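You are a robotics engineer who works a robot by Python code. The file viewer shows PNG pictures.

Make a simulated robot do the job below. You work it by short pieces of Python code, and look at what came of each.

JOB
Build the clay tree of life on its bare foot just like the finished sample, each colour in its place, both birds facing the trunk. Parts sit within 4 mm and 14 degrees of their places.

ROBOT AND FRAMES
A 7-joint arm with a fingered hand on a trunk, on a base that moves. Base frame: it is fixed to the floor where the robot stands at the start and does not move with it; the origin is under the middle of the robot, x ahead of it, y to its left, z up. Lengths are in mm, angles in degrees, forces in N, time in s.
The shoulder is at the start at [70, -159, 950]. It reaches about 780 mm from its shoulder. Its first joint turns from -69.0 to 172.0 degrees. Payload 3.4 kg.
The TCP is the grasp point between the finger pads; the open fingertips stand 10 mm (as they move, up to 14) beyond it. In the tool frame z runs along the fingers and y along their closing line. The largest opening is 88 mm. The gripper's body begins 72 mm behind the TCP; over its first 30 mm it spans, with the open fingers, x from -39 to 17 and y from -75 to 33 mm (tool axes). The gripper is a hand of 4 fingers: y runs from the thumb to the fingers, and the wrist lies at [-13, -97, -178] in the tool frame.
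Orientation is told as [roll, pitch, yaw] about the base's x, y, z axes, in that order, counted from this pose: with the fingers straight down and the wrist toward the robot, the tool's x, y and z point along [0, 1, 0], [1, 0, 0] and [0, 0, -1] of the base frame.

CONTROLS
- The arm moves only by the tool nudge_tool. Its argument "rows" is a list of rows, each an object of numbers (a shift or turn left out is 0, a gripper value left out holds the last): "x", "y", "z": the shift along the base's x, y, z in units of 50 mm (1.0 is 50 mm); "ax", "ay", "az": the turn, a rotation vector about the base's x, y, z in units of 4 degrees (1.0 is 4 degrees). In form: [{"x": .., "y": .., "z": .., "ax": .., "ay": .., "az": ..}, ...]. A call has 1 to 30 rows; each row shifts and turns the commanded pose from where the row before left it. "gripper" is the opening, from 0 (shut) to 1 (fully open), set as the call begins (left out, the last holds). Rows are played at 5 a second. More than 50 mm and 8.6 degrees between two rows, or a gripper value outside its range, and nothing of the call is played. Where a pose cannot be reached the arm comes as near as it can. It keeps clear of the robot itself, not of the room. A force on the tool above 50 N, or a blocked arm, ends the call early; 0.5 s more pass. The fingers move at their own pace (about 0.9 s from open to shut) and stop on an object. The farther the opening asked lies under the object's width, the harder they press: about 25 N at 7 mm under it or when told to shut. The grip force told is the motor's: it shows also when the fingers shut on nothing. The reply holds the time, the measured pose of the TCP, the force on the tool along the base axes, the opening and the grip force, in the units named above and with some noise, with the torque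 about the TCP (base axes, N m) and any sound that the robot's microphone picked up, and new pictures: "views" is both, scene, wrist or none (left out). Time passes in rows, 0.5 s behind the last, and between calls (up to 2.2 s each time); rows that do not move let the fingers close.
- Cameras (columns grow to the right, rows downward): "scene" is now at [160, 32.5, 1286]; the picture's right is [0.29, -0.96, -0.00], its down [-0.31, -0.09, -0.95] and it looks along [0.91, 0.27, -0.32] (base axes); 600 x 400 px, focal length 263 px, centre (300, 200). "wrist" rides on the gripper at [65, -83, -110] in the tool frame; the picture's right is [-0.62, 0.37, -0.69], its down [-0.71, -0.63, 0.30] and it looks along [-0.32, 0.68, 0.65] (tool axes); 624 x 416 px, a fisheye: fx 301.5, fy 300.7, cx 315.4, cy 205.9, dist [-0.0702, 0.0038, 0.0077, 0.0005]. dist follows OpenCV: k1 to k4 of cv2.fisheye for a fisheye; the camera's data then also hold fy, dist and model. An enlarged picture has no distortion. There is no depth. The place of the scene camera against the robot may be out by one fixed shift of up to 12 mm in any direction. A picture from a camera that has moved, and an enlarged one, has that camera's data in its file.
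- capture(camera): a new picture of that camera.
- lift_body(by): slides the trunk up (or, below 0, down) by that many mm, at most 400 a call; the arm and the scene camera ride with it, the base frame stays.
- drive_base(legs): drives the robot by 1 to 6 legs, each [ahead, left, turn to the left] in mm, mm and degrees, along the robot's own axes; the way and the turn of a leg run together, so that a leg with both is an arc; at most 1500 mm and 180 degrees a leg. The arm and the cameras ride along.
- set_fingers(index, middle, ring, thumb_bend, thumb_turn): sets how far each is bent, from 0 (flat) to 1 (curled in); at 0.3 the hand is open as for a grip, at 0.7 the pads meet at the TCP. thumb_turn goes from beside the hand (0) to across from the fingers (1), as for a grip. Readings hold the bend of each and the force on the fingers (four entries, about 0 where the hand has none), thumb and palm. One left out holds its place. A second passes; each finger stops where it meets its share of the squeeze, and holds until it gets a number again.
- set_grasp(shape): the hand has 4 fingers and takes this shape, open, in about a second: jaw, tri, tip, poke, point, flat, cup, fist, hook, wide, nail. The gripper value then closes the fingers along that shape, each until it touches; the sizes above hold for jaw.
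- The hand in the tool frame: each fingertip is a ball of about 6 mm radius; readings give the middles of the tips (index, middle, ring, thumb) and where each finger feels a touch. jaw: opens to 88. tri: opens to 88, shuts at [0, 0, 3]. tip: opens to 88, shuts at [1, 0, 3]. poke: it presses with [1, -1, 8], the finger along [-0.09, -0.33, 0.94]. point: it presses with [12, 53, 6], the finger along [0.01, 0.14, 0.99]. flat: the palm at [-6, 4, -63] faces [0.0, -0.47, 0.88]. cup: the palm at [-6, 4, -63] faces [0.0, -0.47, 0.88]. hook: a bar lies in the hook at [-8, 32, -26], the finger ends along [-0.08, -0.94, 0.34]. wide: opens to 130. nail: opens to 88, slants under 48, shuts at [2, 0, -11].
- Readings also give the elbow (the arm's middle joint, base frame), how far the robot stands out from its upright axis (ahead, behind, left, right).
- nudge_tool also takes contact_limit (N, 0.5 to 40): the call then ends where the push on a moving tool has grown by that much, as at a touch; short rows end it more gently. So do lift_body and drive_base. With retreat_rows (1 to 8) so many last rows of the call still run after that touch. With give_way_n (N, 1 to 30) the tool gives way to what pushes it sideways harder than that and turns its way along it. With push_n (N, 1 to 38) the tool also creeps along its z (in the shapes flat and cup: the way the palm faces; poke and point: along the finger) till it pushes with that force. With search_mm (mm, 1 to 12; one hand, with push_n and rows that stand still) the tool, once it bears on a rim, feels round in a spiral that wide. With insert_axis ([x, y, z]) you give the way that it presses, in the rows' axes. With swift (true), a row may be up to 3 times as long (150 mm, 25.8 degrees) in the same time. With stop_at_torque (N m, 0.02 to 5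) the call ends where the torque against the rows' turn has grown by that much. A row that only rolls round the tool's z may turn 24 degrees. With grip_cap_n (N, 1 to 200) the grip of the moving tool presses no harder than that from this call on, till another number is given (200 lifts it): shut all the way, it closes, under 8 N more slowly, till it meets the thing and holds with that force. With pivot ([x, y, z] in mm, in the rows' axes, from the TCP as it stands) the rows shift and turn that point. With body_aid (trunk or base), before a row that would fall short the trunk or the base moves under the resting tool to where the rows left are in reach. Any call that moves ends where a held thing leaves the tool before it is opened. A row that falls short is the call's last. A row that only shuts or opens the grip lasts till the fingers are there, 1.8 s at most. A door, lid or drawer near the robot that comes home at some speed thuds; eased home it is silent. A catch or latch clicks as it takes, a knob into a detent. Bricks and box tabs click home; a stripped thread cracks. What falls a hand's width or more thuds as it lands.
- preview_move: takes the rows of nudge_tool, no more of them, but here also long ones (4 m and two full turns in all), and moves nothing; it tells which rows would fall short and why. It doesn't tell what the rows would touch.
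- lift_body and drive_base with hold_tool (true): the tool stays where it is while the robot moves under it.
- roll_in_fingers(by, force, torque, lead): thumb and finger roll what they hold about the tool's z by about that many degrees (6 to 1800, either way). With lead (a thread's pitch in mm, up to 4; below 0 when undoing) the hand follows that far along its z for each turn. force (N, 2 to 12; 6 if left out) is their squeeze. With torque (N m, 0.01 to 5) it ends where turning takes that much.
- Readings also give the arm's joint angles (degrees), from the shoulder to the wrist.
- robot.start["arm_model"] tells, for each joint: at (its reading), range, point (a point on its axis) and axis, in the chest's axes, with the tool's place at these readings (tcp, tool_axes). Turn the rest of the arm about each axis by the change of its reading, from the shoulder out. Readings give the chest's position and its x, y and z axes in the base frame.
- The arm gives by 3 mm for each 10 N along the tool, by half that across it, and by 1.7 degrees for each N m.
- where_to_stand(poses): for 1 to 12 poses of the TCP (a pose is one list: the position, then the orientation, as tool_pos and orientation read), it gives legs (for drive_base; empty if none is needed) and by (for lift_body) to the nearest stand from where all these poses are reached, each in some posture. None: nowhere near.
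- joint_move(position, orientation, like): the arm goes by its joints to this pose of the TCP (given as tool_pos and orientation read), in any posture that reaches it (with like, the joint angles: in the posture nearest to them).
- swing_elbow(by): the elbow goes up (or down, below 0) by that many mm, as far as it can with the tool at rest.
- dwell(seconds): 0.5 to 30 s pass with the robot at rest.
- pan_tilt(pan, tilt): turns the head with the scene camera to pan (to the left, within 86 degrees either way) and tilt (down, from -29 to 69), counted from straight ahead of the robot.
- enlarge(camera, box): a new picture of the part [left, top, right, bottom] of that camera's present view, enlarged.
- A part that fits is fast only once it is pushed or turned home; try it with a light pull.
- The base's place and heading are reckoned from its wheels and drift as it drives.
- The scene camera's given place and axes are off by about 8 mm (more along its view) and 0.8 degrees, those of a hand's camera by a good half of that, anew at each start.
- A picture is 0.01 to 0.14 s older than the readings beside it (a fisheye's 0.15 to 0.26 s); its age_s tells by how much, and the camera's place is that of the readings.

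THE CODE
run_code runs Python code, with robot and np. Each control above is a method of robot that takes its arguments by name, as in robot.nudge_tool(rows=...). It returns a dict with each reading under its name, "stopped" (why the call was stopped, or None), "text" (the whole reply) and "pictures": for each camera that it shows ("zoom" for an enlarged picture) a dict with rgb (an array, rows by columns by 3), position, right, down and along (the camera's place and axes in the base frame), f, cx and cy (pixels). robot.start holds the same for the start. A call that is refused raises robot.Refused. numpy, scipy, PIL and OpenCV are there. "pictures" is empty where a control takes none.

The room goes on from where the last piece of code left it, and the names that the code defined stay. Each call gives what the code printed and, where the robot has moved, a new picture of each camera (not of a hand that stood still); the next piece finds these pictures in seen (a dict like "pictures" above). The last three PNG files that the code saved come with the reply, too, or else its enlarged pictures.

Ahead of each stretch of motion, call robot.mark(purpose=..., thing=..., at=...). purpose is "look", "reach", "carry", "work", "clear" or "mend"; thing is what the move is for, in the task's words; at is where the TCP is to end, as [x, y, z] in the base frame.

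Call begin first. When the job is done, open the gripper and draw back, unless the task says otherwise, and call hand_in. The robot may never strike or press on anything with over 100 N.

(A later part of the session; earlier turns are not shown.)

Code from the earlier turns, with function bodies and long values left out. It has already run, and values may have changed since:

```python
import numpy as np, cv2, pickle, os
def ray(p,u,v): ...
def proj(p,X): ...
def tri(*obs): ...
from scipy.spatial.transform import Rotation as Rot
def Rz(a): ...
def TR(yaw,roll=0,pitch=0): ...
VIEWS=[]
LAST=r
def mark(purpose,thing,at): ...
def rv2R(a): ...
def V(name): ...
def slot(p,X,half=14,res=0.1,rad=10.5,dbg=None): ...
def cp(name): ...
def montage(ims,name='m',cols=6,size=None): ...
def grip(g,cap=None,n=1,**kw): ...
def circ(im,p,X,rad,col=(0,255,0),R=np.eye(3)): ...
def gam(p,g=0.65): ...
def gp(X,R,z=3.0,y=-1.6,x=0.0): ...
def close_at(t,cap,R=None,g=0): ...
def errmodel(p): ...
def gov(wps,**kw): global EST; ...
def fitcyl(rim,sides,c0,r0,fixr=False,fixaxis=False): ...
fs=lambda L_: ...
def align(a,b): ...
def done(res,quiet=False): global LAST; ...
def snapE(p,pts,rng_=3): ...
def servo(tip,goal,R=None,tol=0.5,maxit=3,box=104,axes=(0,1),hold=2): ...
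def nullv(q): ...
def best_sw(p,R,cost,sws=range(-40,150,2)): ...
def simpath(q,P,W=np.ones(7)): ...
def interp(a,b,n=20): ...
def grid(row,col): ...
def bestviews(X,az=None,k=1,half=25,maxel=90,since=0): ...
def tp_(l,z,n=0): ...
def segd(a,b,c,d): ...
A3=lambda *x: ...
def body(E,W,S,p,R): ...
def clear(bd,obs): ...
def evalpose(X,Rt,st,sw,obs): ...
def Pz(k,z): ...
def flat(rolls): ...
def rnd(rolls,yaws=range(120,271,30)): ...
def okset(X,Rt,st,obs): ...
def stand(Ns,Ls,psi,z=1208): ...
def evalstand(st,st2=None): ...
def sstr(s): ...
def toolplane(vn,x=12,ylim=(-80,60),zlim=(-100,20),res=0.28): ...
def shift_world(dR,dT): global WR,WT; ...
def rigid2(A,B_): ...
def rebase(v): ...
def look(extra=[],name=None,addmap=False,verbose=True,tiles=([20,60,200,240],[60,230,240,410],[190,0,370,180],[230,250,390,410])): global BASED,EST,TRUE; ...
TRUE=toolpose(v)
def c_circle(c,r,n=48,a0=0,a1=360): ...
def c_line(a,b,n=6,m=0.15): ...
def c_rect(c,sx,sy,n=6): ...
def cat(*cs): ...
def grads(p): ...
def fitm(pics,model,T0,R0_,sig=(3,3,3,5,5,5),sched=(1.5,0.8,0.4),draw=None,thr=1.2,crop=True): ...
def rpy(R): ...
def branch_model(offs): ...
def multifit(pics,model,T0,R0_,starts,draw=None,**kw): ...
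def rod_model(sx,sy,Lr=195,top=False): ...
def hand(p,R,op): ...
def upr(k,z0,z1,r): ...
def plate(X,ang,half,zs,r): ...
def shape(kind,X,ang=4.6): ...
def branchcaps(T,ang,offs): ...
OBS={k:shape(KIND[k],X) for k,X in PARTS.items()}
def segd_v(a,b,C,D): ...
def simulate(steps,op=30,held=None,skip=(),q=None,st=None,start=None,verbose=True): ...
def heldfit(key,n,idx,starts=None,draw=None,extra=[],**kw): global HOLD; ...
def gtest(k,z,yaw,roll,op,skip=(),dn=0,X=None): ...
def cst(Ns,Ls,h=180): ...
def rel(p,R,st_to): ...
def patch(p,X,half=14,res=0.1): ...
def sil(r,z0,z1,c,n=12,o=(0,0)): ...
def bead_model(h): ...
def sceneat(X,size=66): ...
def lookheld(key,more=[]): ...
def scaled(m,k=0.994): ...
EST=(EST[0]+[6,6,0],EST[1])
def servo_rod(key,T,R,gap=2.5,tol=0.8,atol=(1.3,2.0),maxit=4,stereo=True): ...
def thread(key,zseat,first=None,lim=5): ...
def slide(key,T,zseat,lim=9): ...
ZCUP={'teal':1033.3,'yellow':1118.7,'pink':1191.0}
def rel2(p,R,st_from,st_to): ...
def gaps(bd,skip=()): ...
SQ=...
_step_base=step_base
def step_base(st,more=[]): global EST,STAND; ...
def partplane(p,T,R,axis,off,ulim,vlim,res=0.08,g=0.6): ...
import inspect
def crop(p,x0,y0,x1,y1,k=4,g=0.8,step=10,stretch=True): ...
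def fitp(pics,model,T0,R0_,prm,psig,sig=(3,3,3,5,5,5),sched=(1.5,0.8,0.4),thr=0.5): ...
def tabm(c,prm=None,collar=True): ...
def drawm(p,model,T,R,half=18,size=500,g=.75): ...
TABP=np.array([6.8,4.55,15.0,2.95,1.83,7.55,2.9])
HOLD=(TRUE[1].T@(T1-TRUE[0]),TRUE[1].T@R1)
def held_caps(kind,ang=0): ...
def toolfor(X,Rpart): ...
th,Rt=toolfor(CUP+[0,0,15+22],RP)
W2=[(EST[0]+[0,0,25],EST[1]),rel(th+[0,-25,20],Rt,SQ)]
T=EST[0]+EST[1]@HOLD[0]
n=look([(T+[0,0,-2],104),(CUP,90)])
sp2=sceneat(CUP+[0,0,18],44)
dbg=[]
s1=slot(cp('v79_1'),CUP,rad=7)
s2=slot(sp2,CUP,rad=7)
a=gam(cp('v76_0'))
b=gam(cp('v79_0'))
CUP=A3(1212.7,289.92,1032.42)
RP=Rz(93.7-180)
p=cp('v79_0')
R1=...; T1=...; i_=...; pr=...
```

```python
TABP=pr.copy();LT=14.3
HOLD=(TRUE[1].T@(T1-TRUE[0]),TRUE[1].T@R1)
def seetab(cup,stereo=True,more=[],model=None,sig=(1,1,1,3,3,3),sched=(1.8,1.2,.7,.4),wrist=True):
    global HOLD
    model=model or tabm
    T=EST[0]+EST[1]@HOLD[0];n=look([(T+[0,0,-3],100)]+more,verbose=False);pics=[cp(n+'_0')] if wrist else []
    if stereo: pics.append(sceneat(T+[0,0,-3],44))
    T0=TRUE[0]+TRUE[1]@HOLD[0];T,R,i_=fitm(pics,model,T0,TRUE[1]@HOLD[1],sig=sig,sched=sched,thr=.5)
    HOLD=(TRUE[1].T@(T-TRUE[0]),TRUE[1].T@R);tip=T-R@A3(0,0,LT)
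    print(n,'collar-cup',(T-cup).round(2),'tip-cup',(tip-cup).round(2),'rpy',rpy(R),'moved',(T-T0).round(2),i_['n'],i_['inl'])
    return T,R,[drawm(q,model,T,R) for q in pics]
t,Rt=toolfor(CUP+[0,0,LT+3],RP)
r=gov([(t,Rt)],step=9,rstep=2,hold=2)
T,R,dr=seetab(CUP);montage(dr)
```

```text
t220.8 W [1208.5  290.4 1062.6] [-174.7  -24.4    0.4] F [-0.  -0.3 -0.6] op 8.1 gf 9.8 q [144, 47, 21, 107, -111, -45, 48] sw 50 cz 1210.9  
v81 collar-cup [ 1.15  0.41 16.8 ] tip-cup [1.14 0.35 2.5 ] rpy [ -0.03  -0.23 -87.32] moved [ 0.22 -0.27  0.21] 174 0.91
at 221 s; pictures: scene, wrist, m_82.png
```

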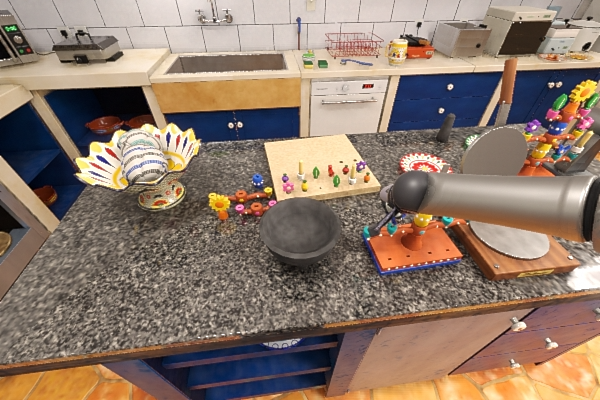

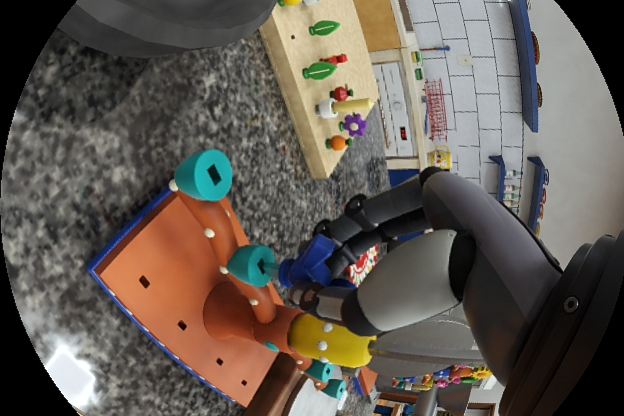

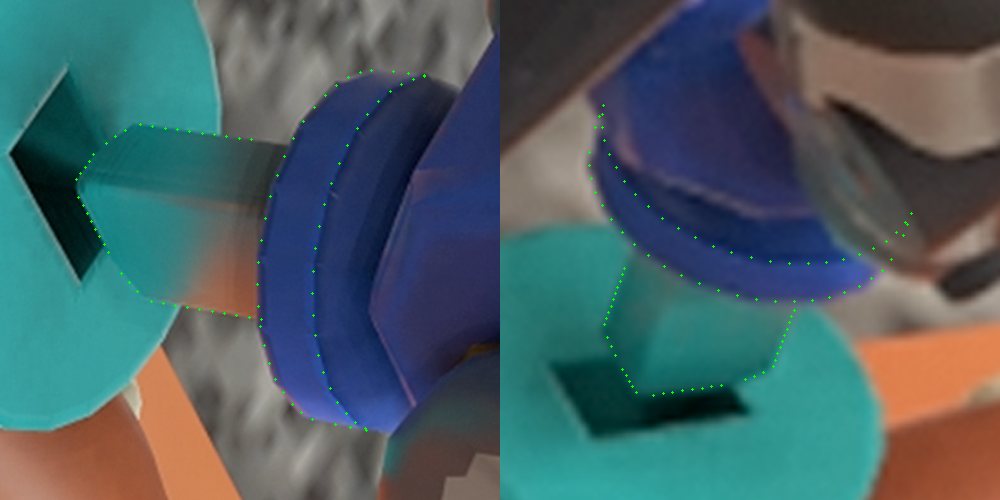

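```python
p0=EST[0].copy();e=A3(-1.4,-0.3,0)
r=gov([(p0+e+[0,0,-1.5],None),(p0+e+[0,0,-20],None)],step=3,blend=0,ease=False,contact_limit=4,hold=2)
print(r['text'][:300])
T,R,dr=seetab(CUP,model=lambda c:cat(c_circle([0,0,0],7.85,24,np.degrees(np.arctan2(c[1],c[0]))-80,np.degrees(np.arctan2(c[1],c[0]))+86),c_circle([0,0,2.85],7.85,24,np.degrees(np.arctan2(c[1],c[0]))-80,np.degrees(np.arctan2(c[1],c[0]))+86)),sig=(1,1,2,2,2,.1));montage(dr)
```

```text
t222.7 W [1207.2  289.7 1044.6] [-174.7  -24.4    0.4] F [-0.2 -0.5  1.9] op 8.9 gf 10.1 q [141, 46, 20, 106, -114, -44, 51] sw 49 cz 1210.9  
time_s: 222.7
tool_pos: [1123.2, 680.9, 1044.6]
orientation: [-24.4, 0.4, -160.6]
wrist_force: [0.4, -0.8, 2.8]
mean force: [-0.04, -0.49, 1.92]
torque: [0.03, 0.04, -0.01]
opening: 8.9
grip_force: 10.1
shape: tri
bend: [0.7, 0.7, 1.0, 0.62, 1.0]
finger forces: [4.6, 6.0, 0.1, 0.1, 10.3, 0.0]
finger
v83 collar-cup [-1.   -0.48 -0.59] tip-cup [ -0.59  -0.97 -14.88] rpy [  1.53  -2.02 -87.35] moved [ 0.39 -0.26  0.26] 85 0.75
at 223 s; pictures: scene, wrist, m_83.png
```

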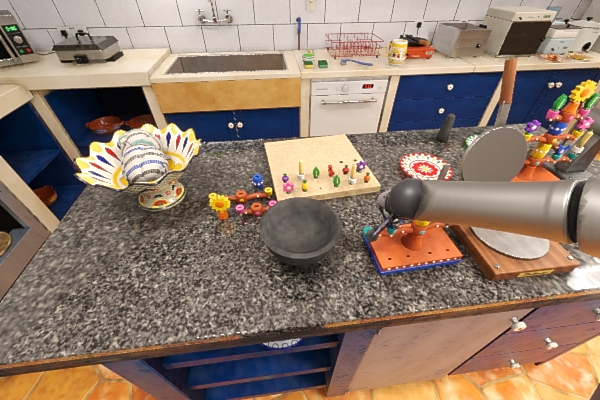

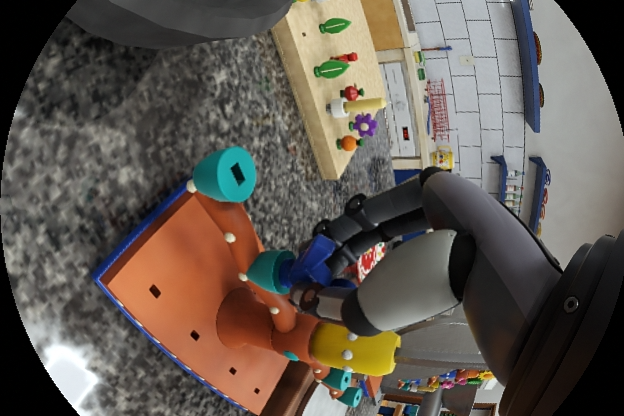

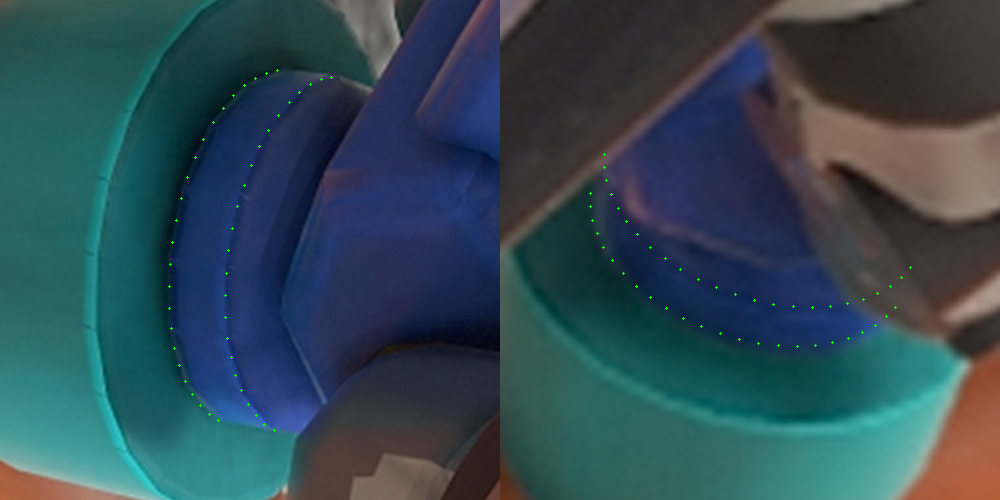

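```python
OBS['bluebird']=shape('bird',CUP,93.3+180)
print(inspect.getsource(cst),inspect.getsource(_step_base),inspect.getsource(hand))
def brief(s):
    g=s['gaps'];arm=min([x[0] for k,x in g.items() if k.startswith('ARM')]+[99]);hd=sorted([(x[0],k,x[1]) for k,x in g.items() if not k.startswith('ARM')])[:2]
    return 'mm %s D %.0f head %.0f arm %d %s sw %s q %s'%(s['mm'],s['D'],s['head'],arm,hd,s['sw'][-1],s['q'].round().astype(int).tolist())
for roll in (10,20,30):
    print(roll,gtest('redbird',963.5,94.6,roll,30))
for roll in (20,30):
  Rk=TR(94.6,roll);tk=gp(Pz('redbird',963.5),Rk,y=-2.8)
  for Ls in (110,150,200,250):
    SP=cst(1532,Ls)
    try:
        s=simulate([(EST[0]+[0,0,45],EST[1]),rel(tk+[10,0,150],Rk,SP),('base',SP),(tk+[0,0,34],Rk),(tk,Rk)],op=30,skip=('bluebird','redbird','teal'),verbose=False);print(roll,Ls,brief(s))
    except Exception as ex: print(roll,Ls,'X',ex)
```

```text
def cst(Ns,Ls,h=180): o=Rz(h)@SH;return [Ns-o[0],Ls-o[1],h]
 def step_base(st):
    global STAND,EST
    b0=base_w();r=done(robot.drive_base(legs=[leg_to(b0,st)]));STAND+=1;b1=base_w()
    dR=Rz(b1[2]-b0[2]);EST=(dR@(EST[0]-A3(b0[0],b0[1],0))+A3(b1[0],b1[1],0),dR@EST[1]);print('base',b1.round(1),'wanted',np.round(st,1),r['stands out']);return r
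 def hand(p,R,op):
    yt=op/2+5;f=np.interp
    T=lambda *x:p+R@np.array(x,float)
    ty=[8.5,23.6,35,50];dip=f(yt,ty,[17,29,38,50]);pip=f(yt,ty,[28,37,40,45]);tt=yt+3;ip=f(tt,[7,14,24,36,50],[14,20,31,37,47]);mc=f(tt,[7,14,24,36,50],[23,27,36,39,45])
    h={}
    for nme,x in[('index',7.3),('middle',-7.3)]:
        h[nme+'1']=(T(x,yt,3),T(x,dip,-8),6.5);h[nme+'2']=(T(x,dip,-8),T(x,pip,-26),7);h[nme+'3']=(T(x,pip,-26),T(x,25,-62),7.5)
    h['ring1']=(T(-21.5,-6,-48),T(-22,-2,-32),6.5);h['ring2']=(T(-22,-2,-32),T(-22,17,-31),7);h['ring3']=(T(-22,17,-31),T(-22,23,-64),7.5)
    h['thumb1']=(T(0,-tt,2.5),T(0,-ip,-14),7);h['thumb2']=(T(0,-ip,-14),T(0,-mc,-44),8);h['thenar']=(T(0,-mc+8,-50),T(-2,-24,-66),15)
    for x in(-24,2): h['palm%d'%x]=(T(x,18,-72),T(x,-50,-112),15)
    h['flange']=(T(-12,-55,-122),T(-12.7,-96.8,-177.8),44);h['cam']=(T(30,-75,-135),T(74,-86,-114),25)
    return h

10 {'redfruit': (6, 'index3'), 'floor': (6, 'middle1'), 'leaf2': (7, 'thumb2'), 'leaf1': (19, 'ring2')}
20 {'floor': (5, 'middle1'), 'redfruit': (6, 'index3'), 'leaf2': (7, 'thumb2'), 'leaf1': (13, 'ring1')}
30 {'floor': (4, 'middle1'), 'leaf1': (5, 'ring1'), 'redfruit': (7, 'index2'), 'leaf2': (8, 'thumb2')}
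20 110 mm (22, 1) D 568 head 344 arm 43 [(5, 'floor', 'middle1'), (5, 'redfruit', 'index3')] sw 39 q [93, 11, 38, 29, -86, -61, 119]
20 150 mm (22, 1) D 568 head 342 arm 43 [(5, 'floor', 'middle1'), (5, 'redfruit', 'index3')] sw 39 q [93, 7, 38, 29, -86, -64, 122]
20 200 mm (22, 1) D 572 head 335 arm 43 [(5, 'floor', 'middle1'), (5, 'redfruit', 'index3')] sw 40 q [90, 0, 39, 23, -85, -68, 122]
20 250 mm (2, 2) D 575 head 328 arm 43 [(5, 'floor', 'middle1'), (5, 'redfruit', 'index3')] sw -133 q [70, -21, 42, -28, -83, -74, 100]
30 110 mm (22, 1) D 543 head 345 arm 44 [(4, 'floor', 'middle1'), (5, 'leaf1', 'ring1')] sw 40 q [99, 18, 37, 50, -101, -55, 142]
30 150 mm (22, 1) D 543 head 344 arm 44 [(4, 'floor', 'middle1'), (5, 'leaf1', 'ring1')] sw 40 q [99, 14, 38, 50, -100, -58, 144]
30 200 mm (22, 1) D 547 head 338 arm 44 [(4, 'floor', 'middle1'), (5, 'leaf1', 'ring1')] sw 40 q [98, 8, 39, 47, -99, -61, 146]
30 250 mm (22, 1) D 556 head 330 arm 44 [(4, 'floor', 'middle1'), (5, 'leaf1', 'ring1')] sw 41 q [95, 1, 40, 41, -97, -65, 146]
at 223 s; pictures: none, as the robot has not moved
```

```python
Rk=TR(94.6,27);tk=gp(Pz('redbird',964),Rk,y=-3.0);Rp=TR(182.4,27);tpl=gp(tp_(74.4,ZCUP['teal']+14.3),Rp,y=-3)
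for Ls in (120,170):
  SP=cst(1532,Ls)
  s=simulate([(EST[0]+[0,0,45],EST[1]),rel(tk+[10,0,130],Rk,SP),('base',SP),(tk+[0,0,34],Rk),(tk,Rk)],op=27,skip=('bluebird','redbird','teal'),verbose=False);print(Ls,brief(s))
  for Nq,Lq in [(1690,Ls),(1690,200),(1690,260),(1720,200),(1650,200),(1650,260)]:
    SQ=cst(Nq,Lq)
    s2=simulate([(tk+[0,0,60],Rk),(rel2(tpl+[-20,0,60],Rp,SP,SQ)[0]*[1,1,0]+[0,0,1110],Rp),('base',SQ),(tpl+[0,0,40],Rp),(tpl,Rp)],op=14,q=s['q'],st=s['st'],start=s['start'],skip=('redbird','floor','redfruit','leaf1','leaf2'),verbose=False);print('   ',Nq,Lq,brief(s2))
```

```text
120 mm (22, 1) D 550 head 345 arm 99 [(4, 'floor', 'middle1'), (7, 'leaf1', 'ring1')] sw 40 q [98, 16, 38, 45, -97, -57, 136]
    1690 120 mm (27, 6) D 575 head 346 arm 3 [(7, 'teal', 'middle1'), (10, 'holder1', 'thumb1')] sw 52 q [98, 54, 46, 19, -8, -73, -42]
    1690 200 mm (37, 7) D 547 head 346 arm 8 [(7, 'teal', 'middle1'), (12, 'holder1', 'middle1')] sw 76 q [108, 71, 60, 63, -41, -53, -19]
    1690 260 mm (37, 7) D 547 head 346 arm 14 [(7, 'teal', 'middle1'), (15, 'holder1', 'palm-24')] sw 77 q [115, 72, 55, 78, -49, -45, -6]
    1720 200 mm (37, 7) D 559 head 346 arm 9 [(7, 'teal', 'middle1'), (15, 'holder1', 'palm-24')] sw 77 q [100, 63, 68, 50, -40, -56, -21]
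    1650 200 mm (37, 1) D 547 head 346 arm 4 [(6, 'holder1', 'middle1'), (7, 'teal', 'middle1')] sw 79 q [123, 79, 48, 75, -46, -51, -15]
    1650 260 mm (34, 1) D 547 head 346 arm 11 [(7, 'teal', 'middle1'), (14, 'holder1', 'middle1')] sw 80 q [129, 80, 43, 88, -55, -45, -2]
170 mm (22, 1) D 551 head 344 arm 99 [(4, 'floor', 'middle1'), (7, 'leaf1', 'ring1')] sw 41 q [97, 10, 39, 44, -96, -61, 139]
    1690 170 mm (34, 7) D 555 head 346 arm 11 [(7, 'teal', 'middle1'), (10, 'holder1', 'thumb1')] sw 75 q [105, 68, 63, 52, -37, -58, -25]
    1690 200 mm (34, 7) D 549 head 346 arm 11 [(7, 'teal', 'middle1'), (12, 'holder1', 'thumb1')] sw 76 q [109, 71, 59, 63, -41, -53, -19]
    1690 260 mm (34, 7) D 549 head 346 arm 14 [(7, 'teal', 'middle1'), (12, 'holder1', 'middle1')] sw 76 q [115, 72, 54, 78, -49, -45, -6]
    1720 200 mm (34, 7) D 559 head 346 arm 14 [(7, 'teal', 'middle1'), (15, 'holder1', 'palm-24')] sw 76 q [100, 63, 68, 50, -39, -56, -22]
    1650 200 mm (34, 7) D 549 head 346 arm 7 [(7, 'teal', 'middle1'), (8, 'holder1', 'middle1')] sw 79 q [124, 79, 47, 75, -46, -51, -16]
    1650 260 mm (33, 1) D 549 head 346 arm 9 [(6, 'holder1', 'middle1'), (7, 'teal', 'middle1')] sw 80 q [130, 80, 42, 88, -55, -45, -2]
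at 223 s; pictures: none, as the robot has not moved
```

```python
def brief(s):
    g=s['gaps'];arm=sorted([(x[0],k[4:],x[1]) for k,x in g.items() if k.startswith('ARM')])[:1];hd=sorted([(x[0],k,x[1]) for k,x in g.items() if not k.startswith('ARM')])[:2]
    return 'mm %s D %.0f head %.0f arm %s %s sw %s q %s'%(s['mm'],s['D'],s['head'],arm,hd,s['sw'][-1],s['q'].round().astype(int).tolist())
print({k:[(a.round().tolist(),b.round().tolist(),r_) for a,b,r_ in OBS[k]] for k in ('pressdisc','lever','rod','bowl','molc')})
SP=cst(1532,150)
s=simulate([(EST[0]+[0,0,45],EST[1]),rel(tk+[10,0,130],Rk,SP),('base',SP),(tk+[0,0,34],Rk),(tk,Rk)],op=27,skip=('bluebird','redbird','teal'),verbose=False)
for Nq,Lq in [(1690,200),(1690,260),(1690,330),(1690,400),(1720,260)]:
  for zz in (1110,1150):
    SQ=cst(Nq,Lq)
    s2=simulate([(tk+[0,0,90],Rk),(rel2(tpl+[-20,0,60],Rp,SP,SQ)[0]*[1,1,0]+[0,0,zz],Rp),('base',SQ),(tpl+[0,0,40],Rp),(tpl,Rp)],op=14,q=s['q'],st=s['st'],start=s['start'],skip=('redbird','floor','redfruit','leaf1','leaf2'),verbose=False);print('   ',Nq,Lq,zz,brief(s2))
    s3=simulate([(tpl+[0,0,1],Rp)],op=14,q=s2['q'],st=s2['st'],start=s2['start'],verbose=False);print('          end',brief(s3)[:80])
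```

```text
{'pressdisc': [([1110.0, 640.0, 1050.0], [1110.0, 660.0, 1050.0], 105)], 'lever': [([1150.0, 640.0, 960.0], [970.0, 643.0, 1312.0], 20)], 'rod': [([1208.0, 364.0, 950.0], [1208.0, 364.0, 1198.0], 7)], 'bowl': [([880.0, -350.0, 1000.0], [880.0, -350.0, 1010.0], 165)], 'molc': [([1285.0, 78.0, 1005.0], [1272.0, 126.0, 1005.0], 12), ([1272.0, 126.0, 1005.0], [1238.0, 160.0, 1005.0], 12), ([1238.0, 160.0, 1005.0], [1190.0, 173.0, 1005.0], 12), ([1190.0, 173.0, 1005.0], [1142.0, 160.0, 1005.0], 12), ([1142.0, 160.0, 1005.0], [1108.0, 126.0, 1005.0], 12), ([1108.0, 126.0, 1005.0], [1095.0, 78.0, 1005.0], 12), ([1095.0, 78.0, 1005.0], [1108.0, 30.0, 1005.0], 12), ([1108.0, 30.0, 1005.0], [1142.0, -4.0, 1005.0], 12), ([1142.0, -4.0, 1005.0], [1190.0, -17.0, 1005.0], 12), ([1190.0, -17.0, 1005.0], [1238.0, -4.0, 1005.0], 12), ([1238.0, -4.0, 1005.0], [1272.0, 30.0, 1005.0], 12), ([1272.0, 30.0, 1005.0], [1285.0, 78.0, 1005.0], 12)]}
    1690 200 1110 mm (34, 7) D 548 head 346 arm [(17, 'rod', 'fore')] [(7, 'teal', 'middle1'), (14, 'holder1', 'palm-24')] sw 76 q [108, 71, 60, 63, -41, -53, -19]
          end mm (61, 1) D 519 head 346 arm [] [(7, 'teal', 'middle1')] sw 76 q [109, 71, 60, 
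    1690 200 1150 mm (34, 7) D 548 head 346 arm [(35, 'rod', 'fore')] [(7, 'teal', 'middle1'), (14, 'holder1', 'palm-24')] sw 76 q [109, 71, 60, 63, -41, -53, -19]
          end mm (61, 1) D 519 head 346 arm [] [(7, 'teal', 'middle1')] sw 76 q [109, 71, 60, 
    1690 260 1110 mm (34, 7) D 548 head 346 arm [(18, 'rod', 'fore')] [(7, 'teal', 'middle1'), (14, 'holder1', 'palm-24')] sw 77 q [114, 72, 55, 78, -49, -45, -6]
          end mm (55, 1) D 482 head 346 arm [] [(7, 'teal', 'middle1')] sw 77 q [115, 72, 55, 
    1690 260 1150 mm (34, 7) D 548 head 346 arm [(40, 'rod', 'fore')] [(7, 'teal', 'middle1'), (14, 'holder1', 'palm-24')] sw 77 q [115, 72, 55, 78, -49, -45, -6]
          end mm (55, 1) D 482 head 346 arm [] [(7, 'teal', 'middle1')] sw 77 q [115, 72, 55, 
    1690 330 1110 mm (34, 7) D 548 head 346 arm [(16, 'rod', 'cam')] [(7, 'teal', 'middle1'), (14, 'holder1', 'palm-24')] sw 75 q [119, 70, 51, 90, -59, -37, 10]
          end mm (51, 1) D 445 head 346 arm [] [(7, 'teal', 'middle1')] sw 75 q [119, 70, 51, 
    1690 330 1150 mm (34, 7) D 548 head 346 arm [(43, 'rod', 'flange')] [(7, 'teal', 'middle1'), (14, 'holder1', 'palm-24')] sw 75 q [119, 70, 51, 90, -59, -37, 10]
          end mm (51, 1) D 445 head 346 arm [] [(7, 'teal', 'middle1')] sw 75 q [119, 70, 51, 
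    1690 400 1110 mm (34, 7) D 548 head 346 arm [(6, 'rod', 'flange')] [(7, 'teal', 'middle1'), (14, 'holder1', 'palm-24')] sw 71 q [122, 64, 47, 98, -70, -31, 29]
          end mm (46, 4) D 418 head 346 arm [] [(7, 'teal', 'middle1')] sw 71 q [122, 64, 47, 
    1690 400 1150 mm (34, 7) D 548 head 346 arm [(28, 'rod', 'flange')] [(7, 'teal', 'middle1'), (14, 'holder1', 'palm-24')] sw 72 q [121, 64, 48, 98, -71, -31, 29]
          end mm (46, 4) D 418 head 346 arm [] [(7, 'teal', 'middle1')] sw 72 q [121, 64, 48, 
    1720 260 1110 mm (34, 7) D 548 head 346 arm [(19, 'rod', 'fore')] [(7, 'teal', 'middle1'), (14, 'holder1', 'palm-24')] sw 76 q [106, 66, 63, 68, -47, -47, -9]
          end mm (64, 1) D 507 head 346 arm [] [(7, 'teal', 'middle1')] sw 77 q [106, 66, 63, 
    1720 260 1150 mm (34, 7) D 548 head 346 arm [(41, 'rod', 'fore')] [(7, 'teal', 'middle1'), (14, 'holder1', 'palm-24')] sw 76 q [106, 66, 63, 68, -47, -47, -9]
          end mm (64, 1) D 507 head 346 arm [] [(7, 'teal', 'middle1')] sw 76 q [106, 66, 63,
at 223 s; pictures: none, as the robot has not moved
```

```python
SP=cst(1532,150)
W1=[(EST[0]+[0,0,50],EST[1]),rel(tk+[10,0,130],Rk,SP)]
s=simulate(W1+[('base',SP),(tk+[0,0,34],Rk)],op=27,skip=('bluebird',),verbose=False);print(brief(s),W1[1][0])
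mark('clear','blue bird',W1[0][0])
grip(27/88,200)
r=gov(W1[:1],step=14,hold=1)
n=look([(CUP+[0,0,10],110)]);n_bb=n
montage([gam(cp(n+'_0')),gam(sceneat(CUP+[0,0,10],44))])
```

```text
mm (21, 1) D 545 head 344 arm [] [(16, 'redbird', 'thumb1'), (19, 'teal', 'thumb1')] sw 41 q [103, 14, 39, 48, -95, -62, 136] [1054.61  215.   1096.67]
t224.0 W [1206.6  288.4 1042.8] [-174.7  -24.4    0.4] F [ 0.1 -0.1  1.2] op 26.7 gf 0.1 q [141, 46, 20, 106, -114, -44, 51] sw 49 cz 1210.9  
   tips [[6.3, 18.4, 3.3], [-6.8, 19.3, 2.7], [-20.7, -5.5, -48.6], [-0.1, -20.7, 2.4]] ff [0.1, 0.1, 0.0, 0.1, 0.0, 0.0] tq [-0.01, 0.01, 0.02]
t225.6 W [1208.   288.5 1091.9] [-174.7  -24.4    0.4] F [0.2 1.  0. ] op 27.2 gf 0.0 q [148, 47, 22, 106, -105, -47, 43] sw 51 cz 1210.7  
v85 n 4414 tool [1208.77  287.52 1095.24] [-174.67  -24.26    0.42] true-read [ 0.7 -1.   3.3]
at 226 s; pictures: scene, wrist, m_84.png
```

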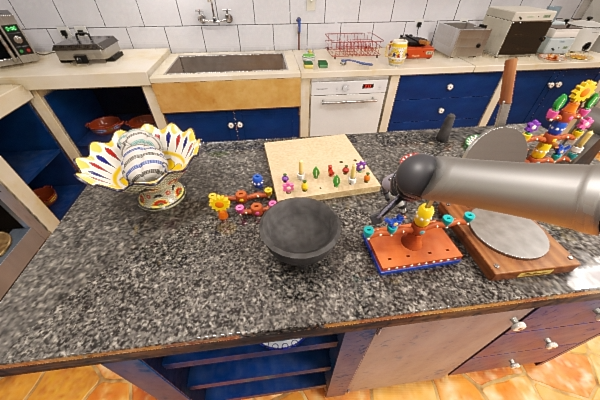

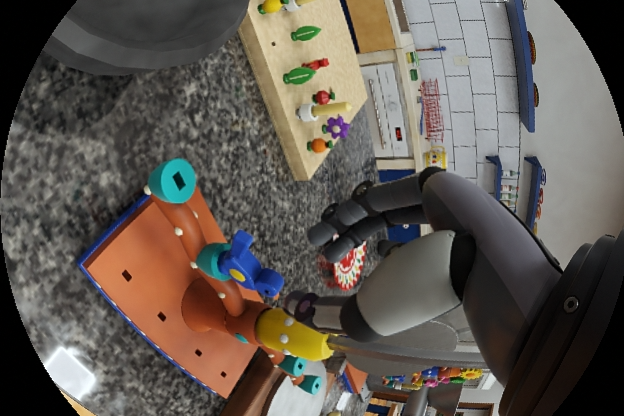

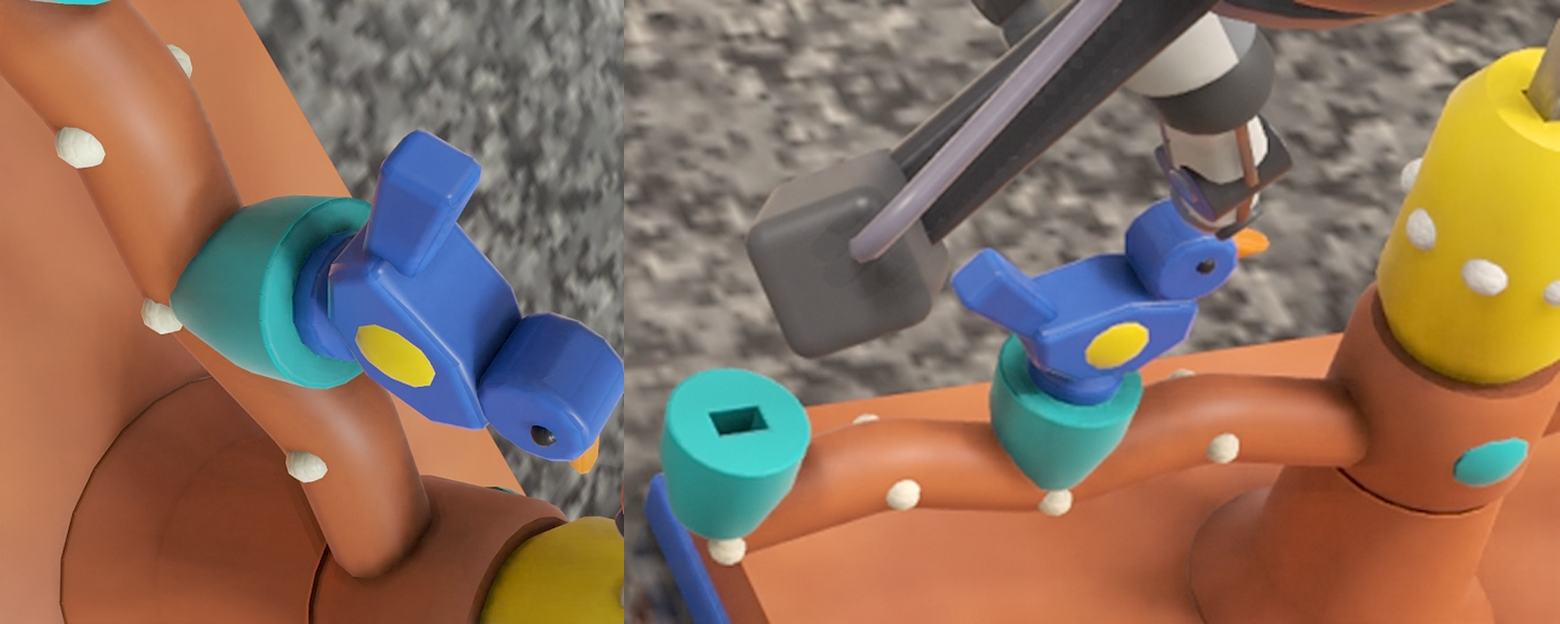

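```python
mark('reach','red bird',tk)
r=gov(W1[1:],step=34,rstep=8)
n=step_base(SP)
r=gov([(tk+[2,0,60],Rk),(tk+[0,0,30],Rk)],step=24,blend=12,hold=2)
n=look([(Pz('redbird',962),104)]);print(TRUE[0]-tk)
p=cp(n+'_0');im=gam(p,.7);circ(im,p,Pz('redbird',952.6),7.85);circ(im,p,Pz('redbird',949.7),7.85,(255,0,0))
montage([im])
```

```text
t228.8 W [1052.5  215.2 1093. ] [94.8 26.5  0.1] F [-0.5  0.6  0.3] op 27.2 gf 0.1 q [114, 15, 39, 53, -90, -68, 130] sw 42 cz 1209.3  
t230.6 W [ 899.9  222.7 1091.3] [94.9 26.5  0.1] F [-1.2 -1.1 -0.4] op 27.2 gf 0.0 q [114, 15, 39, 53, -90, -68, 130] sw 42 cz 1209.1  
base [1609.4    0.9 -180.2] wanted [1601.9   -8.6  180. ] [724.0, 251.0, 262.0, 291.0]
rebased [-0.   4.3] base [1613.6   -0.1 -180.2]
v87 n 2685 tool [ 904.11  221.91 1097.79] [94.87 26.57  0.23] true-read [0.  0.  6.5]
t232.5 W [895.1 219.7 991. ] [94.8 26.9  0. ] F [ 0.1 -0.1  0.1] op 27.2 gf 0.0 q [102, 11, 35, 46, -91, -60, 135] sw 37 cz 1208.7  
rebased [0.2 3.2] base [1610.9    1.5 -180.1]
v88 n 1969 tool [891.97 219.33 996.57] [94.85 26.88  0.18] true-read [ 0.  -0.   5.6]
[ 0.76 -0.65 29.89]
at 232 s; pictures: scene, wrist, m_85.png
```

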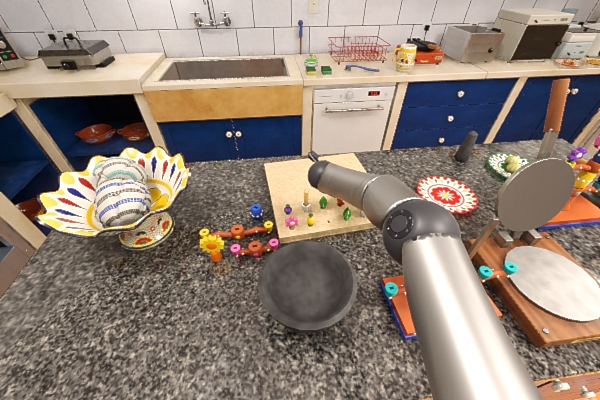

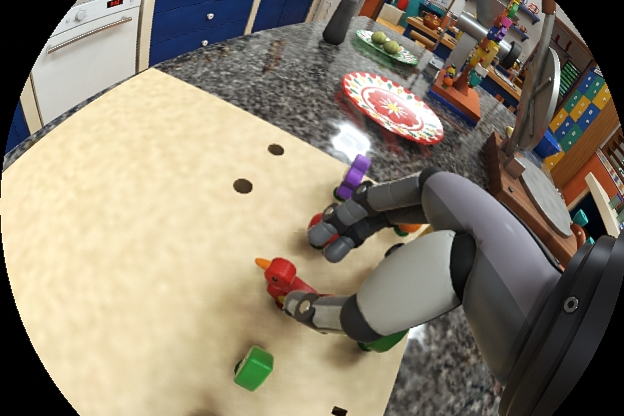

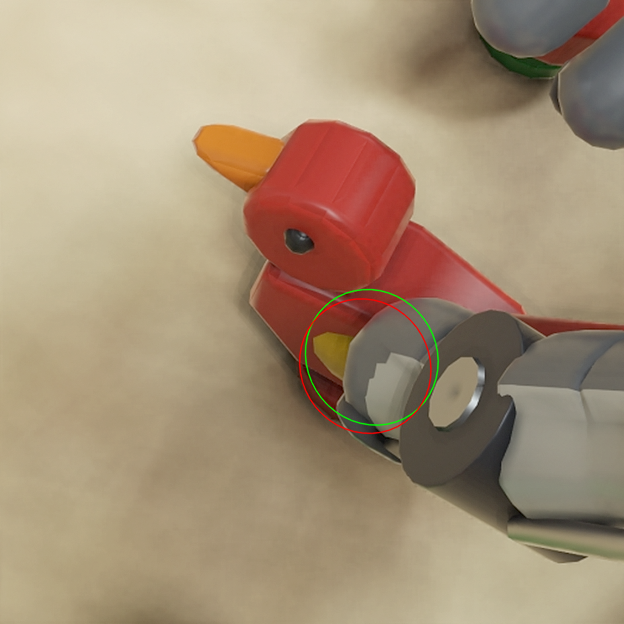

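```python
Tb=Pz('bluebird',949.7);Rb=Rz(4.6);Tr=Pz('redbird',949.7)
Tt=A3(1211.9,289.5,1032.3);Rt_=Rz(-87)
sb=cp([v['name'] for v in VIEWS if v['cam']=='scene'][-1]+'_0')
ims=[partplane(cp('v85_0'),Tt,Rt_,'y',6,(-32,28),(-3,42),res=.1),partplane(sb,Tt,Rt_,'y',6,(-32,28),(-3,42),res=.1),partplane(cp('v88_0'),Tr,Rb,'y',-6,(-32,28),(-3,42),res=.1),partplane(cp('v73_0'),Tb,Rb,'y',6,(-32,28),(-3,42),res=.1)]
montage(ims,cols=2)
```

```text
at 232 s; pictures: m_86.png
```

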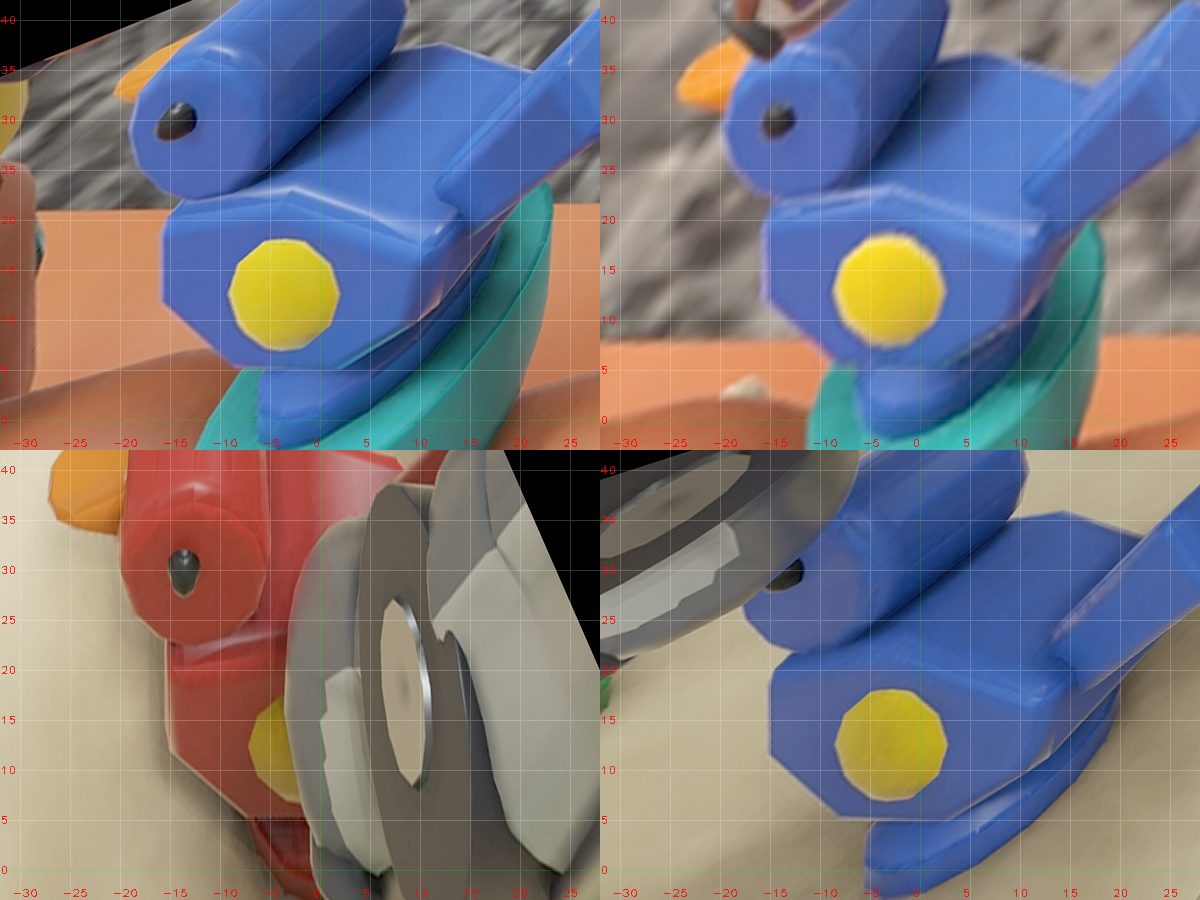

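```python
def c_arcy(cx,y,cz,r,a0,a1,n):
    t=np.radians(np.linspace(a0,a1,n));return np.c_[cx+r*np.cos(t),0*t+y,cz+r*np.sin(t)],np.c_[-np.sin(t),0*t,np.cos(t)]
def learn(p,mod,T,R,sr=1.2,thr=1.0):
    """rough edge points (part frame) -> the same, shifted onto the edges of this picture"""
    p=dict(p);P,Tn=mod;Pw=P@R.T+T;uv=proj(p,Pw);t=proj(p,Pw+0.1*Tn@R.T)-uv;t/=np.linalg.norm(t,axis=1)[:,None]+1e-12;nn=np.c_[-t[:,1],t[:,0]]
    dv=Pw-p['position'];dv/=np.linalg.norm(dv,axis=1)[:,None];m3=np.cross(dv,Tn@R.T);m3/=np.linalg.norm(m3,axis=1)[:,None]+1e-12
    sc=((proj(p,Pw+0.1*m3)-uv)*nn).sum(1)*10;ss=np.linspace(-sr,sr,61)
    U=(uv[:,0:1]+ss[None]*sc[:,None]*nn[:,0:1]-.5).astype(np.float32);Vv=(uv[:,1:2]+ss[None]*sc[:,None]*nn[:,1:2]-.5).astype(np.float32)
    gx,gy=[cv2.remap(g,U,Vv,cv2.INTER_CUBIC) for g in grads(p)]
    gn=np.linalg.norm(gx*nn[:,0,None,None]+gy*nn[:,1,None,None],axis=2);gt=np.linalg.norm(gx*t[:,0,None,None]+gy*t[:,1,None,None],axis=2)
    s_=(gn-gt)*(1-0.3*(ss/sr)**2);k=s_.argmax(1);good=(s_.max(1)>thr)&(k>0)&(k<60)
    return (((Pw+ss[k][:,None]*m3)-T)@R)[good],Tn[good]
def birdtop(s=-1):
    return cat(c_arcy(-12.3,6*s,29.5,7.3,150,330,20),c_arcy(-12.3,-5.6*s,29.5,7.3,20,150,14),c_line([-19.6,5*s,31],[-19.6,3*s,31],2),
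      c_line([-15,7*s,12],[-15,7*s,20],6),c_line([-15,7*s,12],[-8,7*s,5.5],6),c_line([-1,-6.6*s,22.8],[12,-6.6*s,18.8],10),
      c_line([-21,2.6,29.3],[-26,1.7,28.5],5,.05),c_line([-20,-2.6,29.3],[-26,-1.2,28.5],5,.05),c_line([-27,-.6,28.3],[-27,.8,28.3],2),c_arcy(-13.6,6.3*s,30,1.7,0,330,10))
r=gov([(tk+[0,0,20],Rk),(tk,Rk)],step=10,blend=0,contact_limit=4,hold=2)
n=look([(Pz('redbird',972),104)]);print(TRUE[0]-tk,r['stopped'],LAST['finger forces'])
p=cp(n+'_0');M0=birdtop();M1=learn(p,M0,Tr,Rb)
montage([drawm(p,lambda c:M0,Tr,Rb),drawm(p,lambda c:M1,Tr,Rb),gam(p)],cols=3)
```

```text
t234.2 W [892.7 220.8 962.5] [94.5 27.1 -0.4] F [ 0.1  0.2 -0.1] op 27.2 gf 0.0 q [98, 9, 34, 43, -91, -58, 137] sw 36 cz 1208.7  
v89 n 1081 tool [891.59 219.83 967.45] [94.43 27.02 -0.16] true-read [-1.1 -0.9  4.9]
[ 0.38 -0.15  0.78] None [0.1, 0.0, 0.1, 0.0, 0.0, 0.0]
at 234 s; pictures: scene, wrist, m_87.png
```

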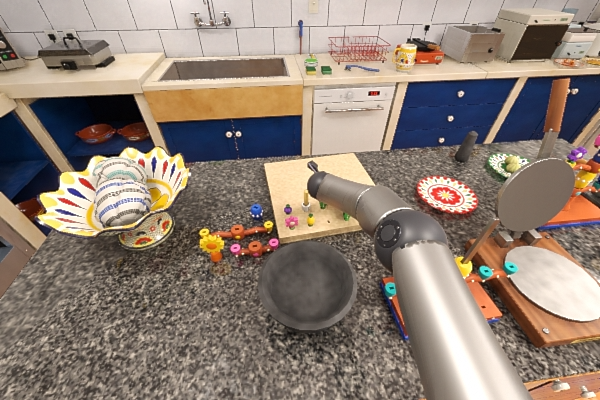

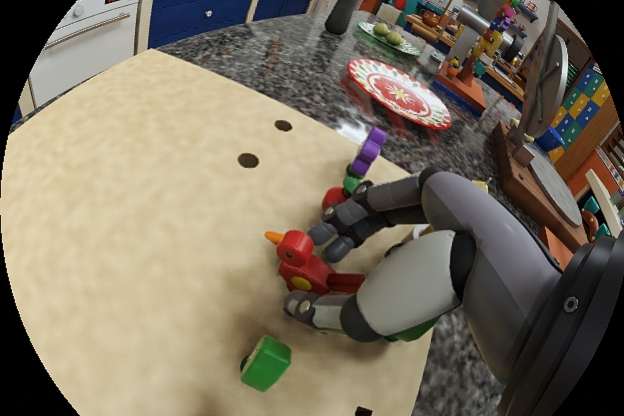

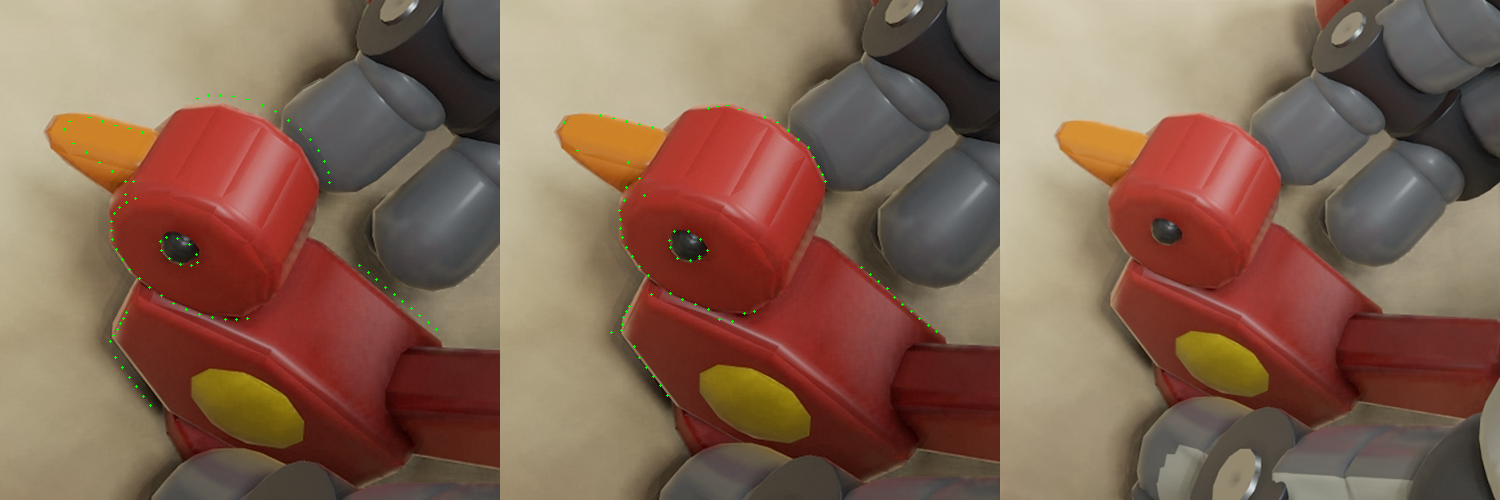

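```python
def onplane(p,u,v,T,R,axis,val):
    o,d=ray(p,u,v);o=R.T@(o-T);d=R.T@d;return o+d*(val-o[axis])/d[axis]
k=624/500
tl=c_line(onplane(p,356*k,314*k,Tr,Rb,1,4),onplane(p,490*k,320*k,Tr,Rb,1,4),8,.05)
bk=cat(c_line(onplane(p,53*k+5,122*k,Tr,Rb,1,0),onplane(p,145*k,133*k,Tr,Rb,1,2),6,.15),c_line(onplane(p,59*k,140*k,Tr,Rb,1,0),onplane(p,108*k,185*k,Tr,Rb,1,-2),6,.15))
Mb=learn(p,cat(c_arcy(-12.3,-6,29.5,7.3,170,300,14),c_arcy(-12.3,5,29.3,7.0,30,150,14),c_line([-15,-6.7,12],[-15,-6.7,20],6),c_line([-15,-6.7,12.3],[-8,-6.7,5.8],6),c_line([0,6.2,22.2],[12,6.2,18.4],10),c_arcy(-13.6,-6.3,30,1.6,0,330,10),tl,bk),Tr,Rb,sr=.7)
im0=drawm(p,lambda c:Mb,Tr,Rb)
r=grip(0,10)
HOLD=(TRUE[1].T@(Tr-TRUE[0]),TRUE[1].T@Rb);H0=HOLD
mark('carry','red bird',tpl)
p0=EST[0].copy()
r=gov([(p0+[0,0,16],None),(p0+[0,0,60],None)],step=11,blend=0,hold=2)
T=EST[0]+EST[1]@HOLD[0];n=look([(T+[-4,0,22],104)])
p=cp(n+'_0');T0=TRUE[0]+TRUE[1]@HOLD[0]
T,R,i_=fitm([p],Mb,T0,TRUE[1]@HOLD[1],sig=(1,1,1,3,3,3),sched=(2,1.2,.7,.4));print(T-T0,rpy(R),i_,LAST['finger forces'])
montage([im0,drawm(p,lambda c:Mb,T,R)])
```

```text
t235.7 W [892.2 220.9 961.5] [94.5 27.1 -0.4] F [ 0.1 -0.3  0.5] op 9.4 gf 9.8 q [97, 10, 36, 42, -93, -59, 137] sw 38 cz 1208.6  
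   tips [[6.6, 11.1, 3.5], [-6.8, 10.2, 2.9], [-20.4, -5.4, -49.4], [0.8, -10.9, 3.5]] ff [3.7, 4.5, 0.0, 0.0, 10.2, 0.0] tq [-0.02, -0.04, -0.01]
t237.6 W [ 893.4  220.9 1022.1] [94.5 27.1 -0.4] F [ 0.3 -0.2 -0.3] op 9.3 gf 10.4 q [106, 12, 36, 48, -91, -63, 134] sw 38 cz 1209.0  
v90 n 2609 tool [ 892.31  220.14 1025.89] [94.43 27.05 -0.15] true-read [-1.1 -0.8  3.8]
[ 5.59 -2.12  7.55] [ 6.16 -8.06 -2.36] {'n': 26, 'inl': 0.65, 'd': array([ 5.59, -2.12,  7.55,  6.32, -7.96, -6.52])} [4.4, 5.4, 0.0, 0.0, 9.7, 0.0]
at 238 s; pictures: scene, wrist, m_88.png
```

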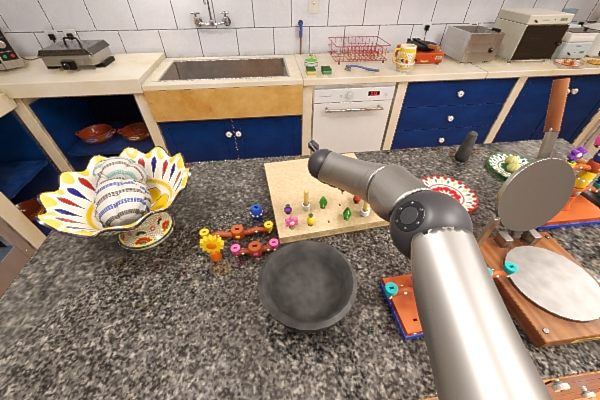

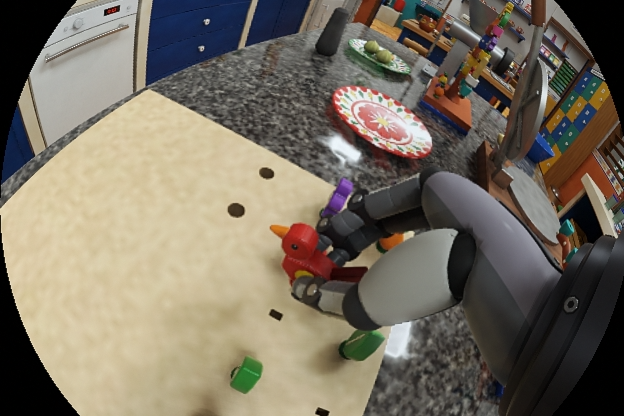

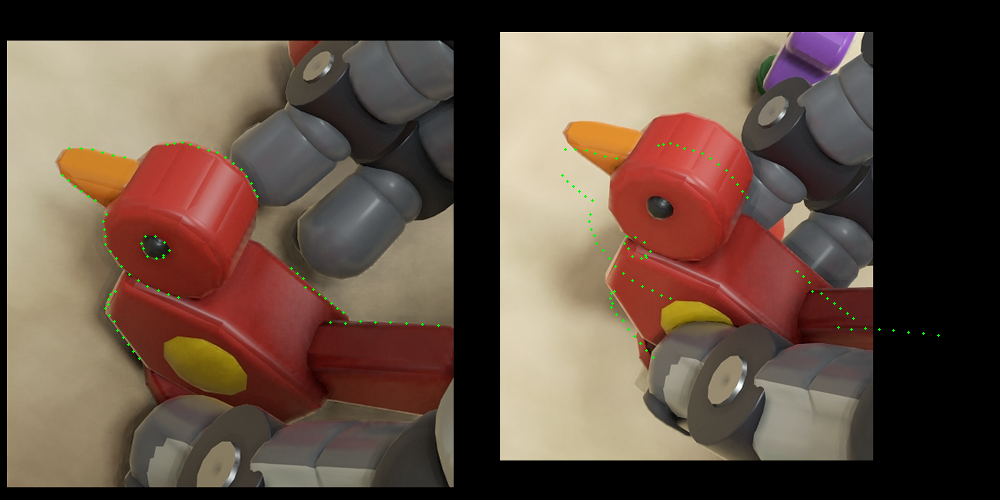

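```python
def bestfit(pics,model,T0,R0,piv,starts,**kw):
    """starts: (dx,dy,dz,rx,ry,rz) in the part's frame, turning about piv (part frame)"""
    out=[]
    for s in starts:
        s=np.array(s,float);dR=rv2R(s[3:]);R=R0@dR;T=T0+R0@(s[:3]+piv-dR@piv)
        T,R,i_=fitm(pics,model,T,R,**kw);out.append((i_['n']*i_['inl'],T,R,i_))
    out.sort(key=lambda o:-o[0]);return out[0][1:]
R0=TRUE[1]@HOLD[1];piv=A3(0,0,15)
T,R,i_=bestfit([p],Mb,T0,R0,piv,[(0,dy,0,rx,ry,0) for dy in(1,2.5) for rx in(0,-5,-10) for ry in(-4,0,4)],sig=(1.5,1.5,1.5,4,4,4),sched=(2,1.2,.7,.4))
print(R0.T@(T+R@piv-T0-R0@piv),np.degrees(Rot.from_matrix(R0.T@R).as_rotvec()),i_,LAST['fingertips'])
montage([drawm(p,lambda c:Mb,T,R),drawm(p,tabm,T,R)])
```

```text
[ 0.48  4.12 -0.52] [-5.12 -0.79 -0.65] {'n': 76, 'inl': 0.74, 'd': array([ 1.48,  3.01, -0.72,  5.23, -4.43, -0.4 ])} [[6.6, 11.1, 3.5], [-7.7, 9.8, 3.2], [-22.2, -3.7, -55.4], [0.0, -11.2, 2.1]]
at 238 s; pictures: m_89.png
```

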